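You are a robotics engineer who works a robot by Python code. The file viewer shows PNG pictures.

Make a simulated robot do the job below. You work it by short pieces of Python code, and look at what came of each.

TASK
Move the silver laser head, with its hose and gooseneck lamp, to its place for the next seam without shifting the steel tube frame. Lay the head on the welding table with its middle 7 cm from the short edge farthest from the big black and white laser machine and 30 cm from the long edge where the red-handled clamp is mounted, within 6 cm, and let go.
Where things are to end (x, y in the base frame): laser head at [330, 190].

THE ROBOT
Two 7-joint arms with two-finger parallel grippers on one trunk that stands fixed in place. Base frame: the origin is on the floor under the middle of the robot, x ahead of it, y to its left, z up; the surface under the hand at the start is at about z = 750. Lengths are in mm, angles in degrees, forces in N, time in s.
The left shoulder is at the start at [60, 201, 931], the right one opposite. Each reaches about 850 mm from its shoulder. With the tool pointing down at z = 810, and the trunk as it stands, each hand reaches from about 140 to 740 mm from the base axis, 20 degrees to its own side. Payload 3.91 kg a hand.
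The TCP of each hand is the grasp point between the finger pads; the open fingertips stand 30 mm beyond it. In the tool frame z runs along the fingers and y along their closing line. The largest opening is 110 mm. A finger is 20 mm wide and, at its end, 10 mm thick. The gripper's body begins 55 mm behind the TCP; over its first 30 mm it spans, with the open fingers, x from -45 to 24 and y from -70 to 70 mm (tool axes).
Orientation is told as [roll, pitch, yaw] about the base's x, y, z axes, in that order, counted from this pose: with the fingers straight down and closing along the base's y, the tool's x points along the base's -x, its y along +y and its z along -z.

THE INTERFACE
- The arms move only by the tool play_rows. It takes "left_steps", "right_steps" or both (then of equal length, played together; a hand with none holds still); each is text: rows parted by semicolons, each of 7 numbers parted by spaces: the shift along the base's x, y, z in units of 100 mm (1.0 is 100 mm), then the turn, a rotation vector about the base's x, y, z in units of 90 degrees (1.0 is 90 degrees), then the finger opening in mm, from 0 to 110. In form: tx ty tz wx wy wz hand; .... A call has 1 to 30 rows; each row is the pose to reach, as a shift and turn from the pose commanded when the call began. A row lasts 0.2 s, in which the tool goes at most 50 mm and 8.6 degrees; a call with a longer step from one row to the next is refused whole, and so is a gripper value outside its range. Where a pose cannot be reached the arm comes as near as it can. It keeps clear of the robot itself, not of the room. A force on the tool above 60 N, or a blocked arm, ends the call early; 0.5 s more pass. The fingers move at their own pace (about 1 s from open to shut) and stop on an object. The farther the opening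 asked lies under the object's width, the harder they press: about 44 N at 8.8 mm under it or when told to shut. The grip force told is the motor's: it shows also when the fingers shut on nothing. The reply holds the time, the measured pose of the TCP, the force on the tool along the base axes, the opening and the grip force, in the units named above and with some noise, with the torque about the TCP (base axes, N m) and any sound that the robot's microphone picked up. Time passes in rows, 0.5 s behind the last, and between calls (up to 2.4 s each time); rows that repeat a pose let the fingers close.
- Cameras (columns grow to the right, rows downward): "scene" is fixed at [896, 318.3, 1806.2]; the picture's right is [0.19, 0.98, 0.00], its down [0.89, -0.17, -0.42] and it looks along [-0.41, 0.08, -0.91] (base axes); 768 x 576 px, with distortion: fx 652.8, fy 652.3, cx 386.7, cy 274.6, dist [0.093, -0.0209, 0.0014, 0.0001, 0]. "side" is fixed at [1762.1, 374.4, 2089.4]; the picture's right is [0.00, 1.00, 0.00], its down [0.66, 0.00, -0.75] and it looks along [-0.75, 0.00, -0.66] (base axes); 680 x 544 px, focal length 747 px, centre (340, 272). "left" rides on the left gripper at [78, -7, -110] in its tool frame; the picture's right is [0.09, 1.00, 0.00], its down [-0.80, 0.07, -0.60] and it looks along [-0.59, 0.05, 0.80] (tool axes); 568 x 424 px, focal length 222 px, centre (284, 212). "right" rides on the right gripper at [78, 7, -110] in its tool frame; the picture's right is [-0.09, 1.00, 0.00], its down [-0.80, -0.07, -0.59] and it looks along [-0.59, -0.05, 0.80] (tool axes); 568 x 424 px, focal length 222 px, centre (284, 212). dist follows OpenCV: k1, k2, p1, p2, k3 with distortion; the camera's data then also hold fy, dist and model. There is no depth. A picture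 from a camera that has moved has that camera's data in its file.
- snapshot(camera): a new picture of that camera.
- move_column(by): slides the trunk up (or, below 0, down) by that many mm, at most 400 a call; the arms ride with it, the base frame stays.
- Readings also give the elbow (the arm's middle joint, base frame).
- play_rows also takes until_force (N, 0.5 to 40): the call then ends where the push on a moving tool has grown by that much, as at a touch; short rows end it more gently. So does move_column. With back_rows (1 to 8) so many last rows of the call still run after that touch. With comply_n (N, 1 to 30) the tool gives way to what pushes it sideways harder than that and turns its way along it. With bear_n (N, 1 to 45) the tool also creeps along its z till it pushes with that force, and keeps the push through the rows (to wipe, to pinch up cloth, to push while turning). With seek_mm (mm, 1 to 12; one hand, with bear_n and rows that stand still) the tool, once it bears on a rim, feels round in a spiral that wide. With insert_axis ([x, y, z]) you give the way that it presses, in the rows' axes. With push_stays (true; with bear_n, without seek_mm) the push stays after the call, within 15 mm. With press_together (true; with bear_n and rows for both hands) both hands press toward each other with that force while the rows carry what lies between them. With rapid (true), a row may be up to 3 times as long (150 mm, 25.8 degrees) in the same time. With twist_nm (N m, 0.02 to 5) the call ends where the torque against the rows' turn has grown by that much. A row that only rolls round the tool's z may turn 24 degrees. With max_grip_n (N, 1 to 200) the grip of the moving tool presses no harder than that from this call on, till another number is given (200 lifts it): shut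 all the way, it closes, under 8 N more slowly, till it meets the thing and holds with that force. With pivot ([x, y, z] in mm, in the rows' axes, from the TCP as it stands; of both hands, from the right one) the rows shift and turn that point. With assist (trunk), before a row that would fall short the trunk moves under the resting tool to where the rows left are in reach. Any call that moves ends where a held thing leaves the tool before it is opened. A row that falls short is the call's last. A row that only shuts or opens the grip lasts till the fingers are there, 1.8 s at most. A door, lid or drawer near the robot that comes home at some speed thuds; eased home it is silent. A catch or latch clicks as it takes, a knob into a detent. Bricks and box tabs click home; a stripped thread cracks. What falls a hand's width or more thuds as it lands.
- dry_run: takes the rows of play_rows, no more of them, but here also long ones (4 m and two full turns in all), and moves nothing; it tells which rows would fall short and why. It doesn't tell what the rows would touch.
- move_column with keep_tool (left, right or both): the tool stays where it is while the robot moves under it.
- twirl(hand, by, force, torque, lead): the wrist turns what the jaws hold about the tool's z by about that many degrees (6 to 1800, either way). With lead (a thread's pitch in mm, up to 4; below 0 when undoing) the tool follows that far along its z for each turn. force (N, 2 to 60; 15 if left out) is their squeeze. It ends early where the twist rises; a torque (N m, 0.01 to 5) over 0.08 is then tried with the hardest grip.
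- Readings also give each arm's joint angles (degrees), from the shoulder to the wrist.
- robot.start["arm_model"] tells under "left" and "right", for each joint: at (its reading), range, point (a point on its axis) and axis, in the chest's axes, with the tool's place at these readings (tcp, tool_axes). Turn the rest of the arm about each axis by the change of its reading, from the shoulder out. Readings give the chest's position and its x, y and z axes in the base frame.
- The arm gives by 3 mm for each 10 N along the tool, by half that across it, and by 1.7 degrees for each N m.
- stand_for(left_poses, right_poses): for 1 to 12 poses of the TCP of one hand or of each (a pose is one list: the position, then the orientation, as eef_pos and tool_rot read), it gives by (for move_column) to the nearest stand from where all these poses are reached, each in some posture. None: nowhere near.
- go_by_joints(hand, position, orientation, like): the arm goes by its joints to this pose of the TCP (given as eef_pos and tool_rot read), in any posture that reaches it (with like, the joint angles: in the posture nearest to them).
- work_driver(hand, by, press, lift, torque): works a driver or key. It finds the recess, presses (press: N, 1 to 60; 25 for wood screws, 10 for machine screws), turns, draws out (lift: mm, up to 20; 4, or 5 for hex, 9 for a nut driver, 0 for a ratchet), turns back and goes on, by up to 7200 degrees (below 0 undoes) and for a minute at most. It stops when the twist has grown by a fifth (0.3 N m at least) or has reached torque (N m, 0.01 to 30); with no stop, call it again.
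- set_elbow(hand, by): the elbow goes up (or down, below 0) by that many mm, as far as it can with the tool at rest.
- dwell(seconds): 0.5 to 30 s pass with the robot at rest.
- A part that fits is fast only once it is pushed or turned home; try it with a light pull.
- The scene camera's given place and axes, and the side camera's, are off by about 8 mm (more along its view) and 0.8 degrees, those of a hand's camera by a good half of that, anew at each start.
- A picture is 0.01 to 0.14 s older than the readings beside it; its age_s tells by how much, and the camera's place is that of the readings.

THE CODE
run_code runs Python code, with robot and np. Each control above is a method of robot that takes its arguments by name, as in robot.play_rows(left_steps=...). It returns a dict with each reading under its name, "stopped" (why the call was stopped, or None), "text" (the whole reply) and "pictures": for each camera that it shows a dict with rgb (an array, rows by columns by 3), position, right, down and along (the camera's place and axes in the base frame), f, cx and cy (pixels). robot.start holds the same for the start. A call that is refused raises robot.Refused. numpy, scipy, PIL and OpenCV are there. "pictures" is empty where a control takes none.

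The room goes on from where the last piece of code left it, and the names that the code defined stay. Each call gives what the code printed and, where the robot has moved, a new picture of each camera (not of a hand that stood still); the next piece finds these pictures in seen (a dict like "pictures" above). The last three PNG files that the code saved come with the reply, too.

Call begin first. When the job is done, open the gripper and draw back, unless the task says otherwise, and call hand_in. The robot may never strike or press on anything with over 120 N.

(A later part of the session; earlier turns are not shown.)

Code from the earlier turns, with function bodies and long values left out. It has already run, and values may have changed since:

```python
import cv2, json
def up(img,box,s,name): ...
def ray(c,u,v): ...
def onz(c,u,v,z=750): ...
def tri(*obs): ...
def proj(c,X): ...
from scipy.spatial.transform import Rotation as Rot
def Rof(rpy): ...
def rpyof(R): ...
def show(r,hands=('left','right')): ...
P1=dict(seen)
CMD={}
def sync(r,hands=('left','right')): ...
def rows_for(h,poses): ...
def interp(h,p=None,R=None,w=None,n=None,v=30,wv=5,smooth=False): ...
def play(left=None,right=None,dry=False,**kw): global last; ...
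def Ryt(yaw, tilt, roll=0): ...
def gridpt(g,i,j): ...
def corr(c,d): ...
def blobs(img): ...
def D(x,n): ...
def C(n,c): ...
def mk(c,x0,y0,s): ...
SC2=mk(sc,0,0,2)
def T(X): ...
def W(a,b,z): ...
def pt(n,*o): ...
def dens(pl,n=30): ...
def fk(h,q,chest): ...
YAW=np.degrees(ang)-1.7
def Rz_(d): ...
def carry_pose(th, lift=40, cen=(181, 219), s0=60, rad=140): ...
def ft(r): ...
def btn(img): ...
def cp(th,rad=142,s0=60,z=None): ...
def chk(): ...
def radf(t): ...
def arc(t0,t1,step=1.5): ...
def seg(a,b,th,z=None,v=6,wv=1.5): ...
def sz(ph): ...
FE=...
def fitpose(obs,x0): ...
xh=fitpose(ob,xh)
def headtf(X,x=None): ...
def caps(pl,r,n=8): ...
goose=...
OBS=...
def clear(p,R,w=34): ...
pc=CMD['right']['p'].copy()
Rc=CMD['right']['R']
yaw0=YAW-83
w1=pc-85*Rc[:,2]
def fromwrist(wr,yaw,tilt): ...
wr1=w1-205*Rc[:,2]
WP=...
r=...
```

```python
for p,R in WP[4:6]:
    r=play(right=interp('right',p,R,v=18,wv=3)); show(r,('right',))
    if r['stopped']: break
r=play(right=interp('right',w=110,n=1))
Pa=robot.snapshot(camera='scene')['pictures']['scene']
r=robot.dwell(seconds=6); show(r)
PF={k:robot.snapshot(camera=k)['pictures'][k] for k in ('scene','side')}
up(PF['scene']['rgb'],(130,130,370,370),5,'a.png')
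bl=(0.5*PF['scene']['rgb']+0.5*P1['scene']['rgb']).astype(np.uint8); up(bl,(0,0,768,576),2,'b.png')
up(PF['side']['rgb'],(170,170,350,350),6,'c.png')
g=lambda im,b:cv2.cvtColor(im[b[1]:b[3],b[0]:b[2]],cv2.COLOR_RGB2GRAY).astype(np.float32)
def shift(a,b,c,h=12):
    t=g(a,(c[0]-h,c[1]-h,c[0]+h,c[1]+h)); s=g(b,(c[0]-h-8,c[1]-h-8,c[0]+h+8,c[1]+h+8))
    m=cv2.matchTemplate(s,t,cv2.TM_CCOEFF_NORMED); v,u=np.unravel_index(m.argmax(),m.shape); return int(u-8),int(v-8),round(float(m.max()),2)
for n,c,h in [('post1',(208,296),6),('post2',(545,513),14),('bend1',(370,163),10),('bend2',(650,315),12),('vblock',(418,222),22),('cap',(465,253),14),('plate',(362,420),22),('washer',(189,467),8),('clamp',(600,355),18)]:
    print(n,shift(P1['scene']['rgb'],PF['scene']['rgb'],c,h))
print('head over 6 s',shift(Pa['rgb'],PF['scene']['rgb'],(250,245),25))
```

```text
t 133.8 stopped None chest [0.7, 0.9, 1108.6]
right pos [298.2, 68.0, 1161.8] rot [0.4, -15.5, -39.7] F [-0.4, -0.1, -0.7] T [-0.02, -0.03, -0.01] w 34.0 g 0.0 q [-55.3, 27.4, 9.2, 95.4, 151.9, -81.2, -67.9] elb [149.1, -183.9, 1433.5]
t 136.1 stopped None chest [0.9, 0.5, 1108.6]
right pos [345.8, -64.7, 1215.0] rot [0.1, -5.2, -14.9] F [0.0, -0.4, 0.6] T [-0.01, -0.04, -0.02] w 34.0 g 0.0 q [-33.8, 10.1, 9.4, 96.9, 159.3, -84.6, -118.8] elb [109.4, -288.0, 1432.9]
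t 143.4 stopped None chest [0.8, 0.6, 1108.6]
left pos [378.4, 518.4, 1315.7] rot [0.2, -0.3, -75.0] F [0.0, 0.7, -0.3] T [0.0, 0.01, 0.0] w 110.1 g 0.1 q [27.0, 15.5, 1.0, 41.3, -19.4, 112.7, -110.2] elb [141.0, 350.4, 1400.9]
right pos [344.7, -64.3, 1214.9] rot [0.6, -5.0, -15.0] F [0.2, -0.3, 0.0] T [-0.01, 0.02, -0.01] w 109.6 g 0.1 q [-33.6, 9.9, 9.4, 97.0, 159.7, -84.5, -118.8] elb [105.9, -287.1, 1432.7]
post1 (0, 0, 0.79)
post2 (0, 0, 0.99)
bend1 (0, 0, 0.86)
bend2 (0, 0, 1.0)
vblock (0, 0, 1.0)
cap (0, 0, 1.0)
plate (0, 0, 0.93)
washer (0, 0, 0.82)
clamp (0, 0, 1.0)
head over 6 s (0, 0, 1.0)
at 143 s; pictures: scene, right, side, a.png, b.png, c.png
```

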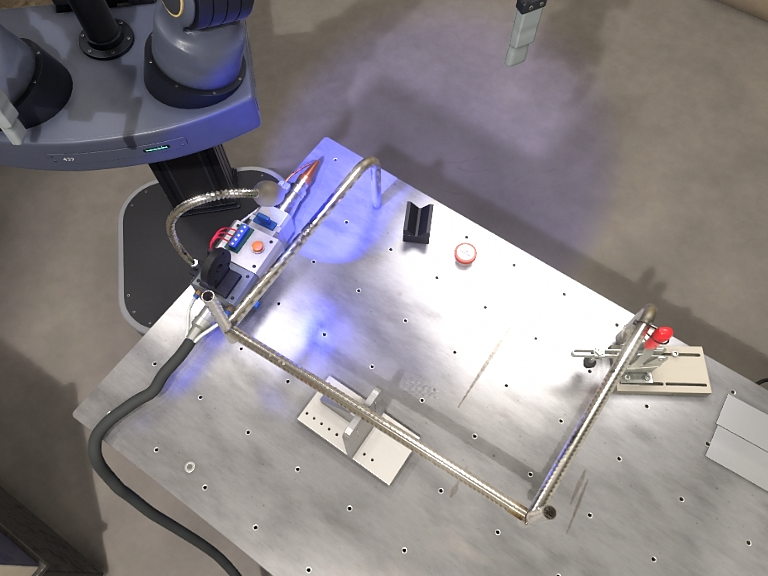

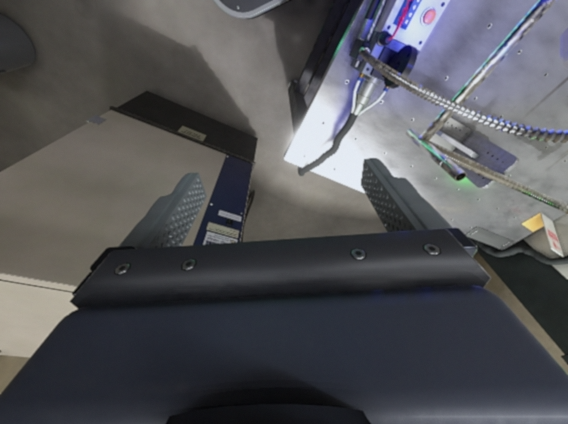

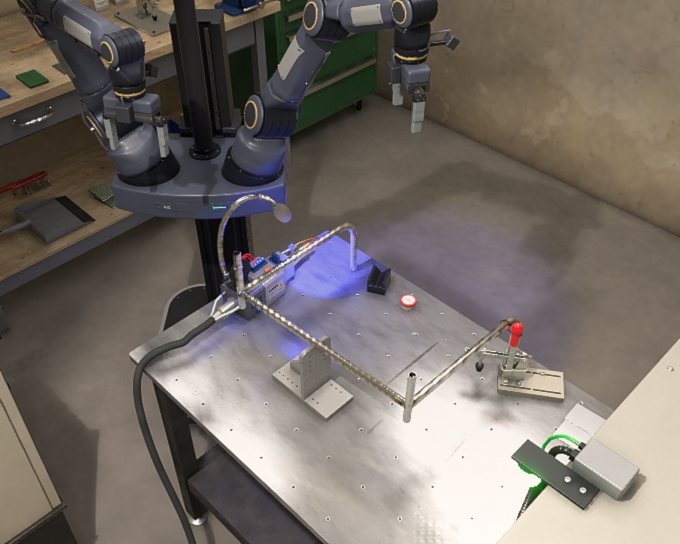

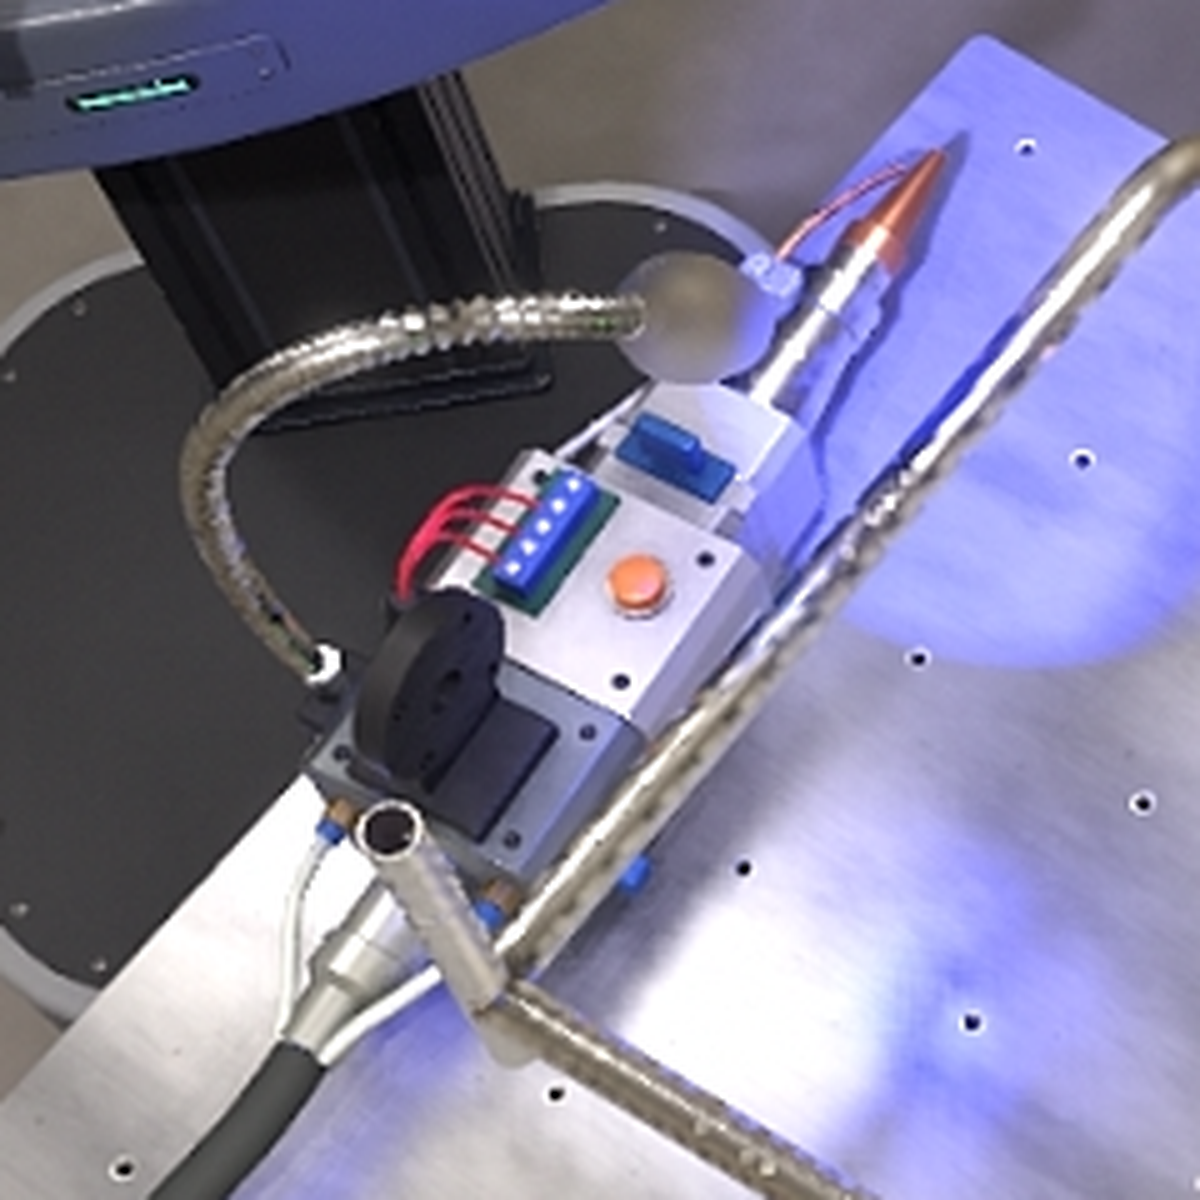

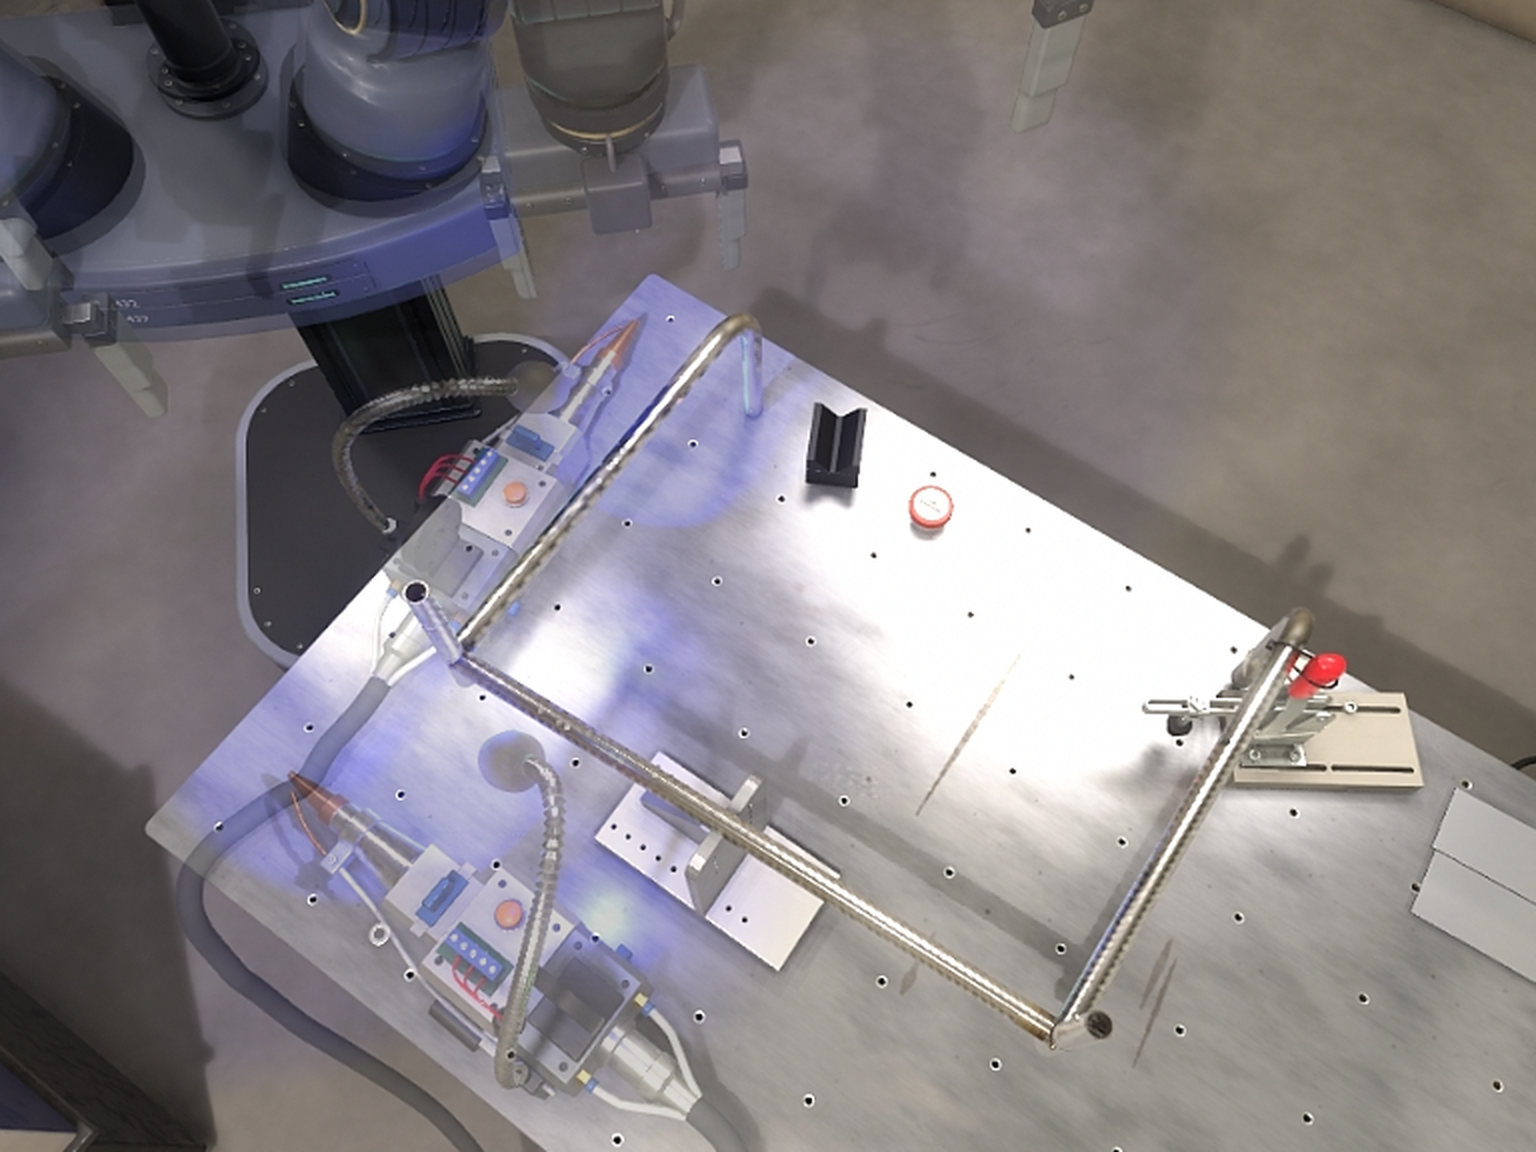

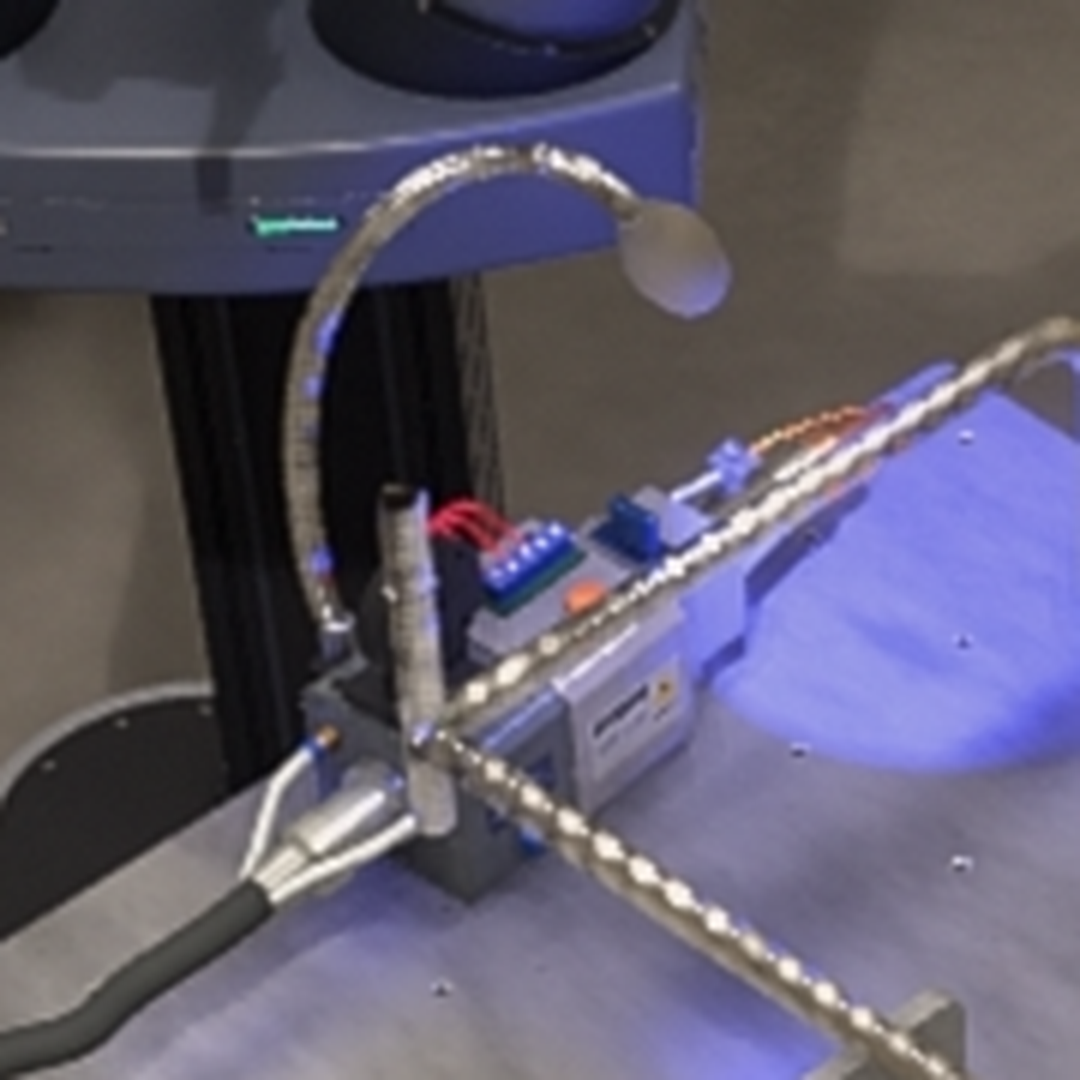

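```python
A9=mk(C('scene',PF['scene']),130,130,5); B9=mk(C('side',PF['side']),170,170,6)
ob=[('noz',A9(941,152)),('btn',A9(637,580)),('root',A9(302,1052)),('FR',A9(706,558)),('RR',A9(621,681)),('bFR',A9(588,732)),('bRR',A9(511,839)),('bRL',A9(342,752)),('FL',A9(539,478)),('goose',A9(322,665)),('btn',B9(584,597)),('root',B9(260,892)),('goose',B9(335,633))]
FE['FL']=(282.3,52.8,830.4)
xh=fitpose(ob,xh)
print('clamp-side edge b',T(onz(*A9(1100,100),750)),T(onz(*SC2(1100,545),750)))
```

```text
mid [336.2 187.8 793.1] [ 69.  374.9 793.1] yaw,pitch,roll [-81.5  -0.1  -0.2] res 1.4
   overall [326. 196. 793.] dist 7.0
   blocks [350. 178. 793.] dist 23.0
   com [374. 160. 793.] dist 53.0
   no connector [294. 219. 793.] dist 46.0
clamp-side edge b [ 58.4 666.7 750. ] [508.8 654.8 750. ]
at 143 s; pictures: none, as the robot has not moved
```

Request:
hand_in()

```text
Handed in.
```

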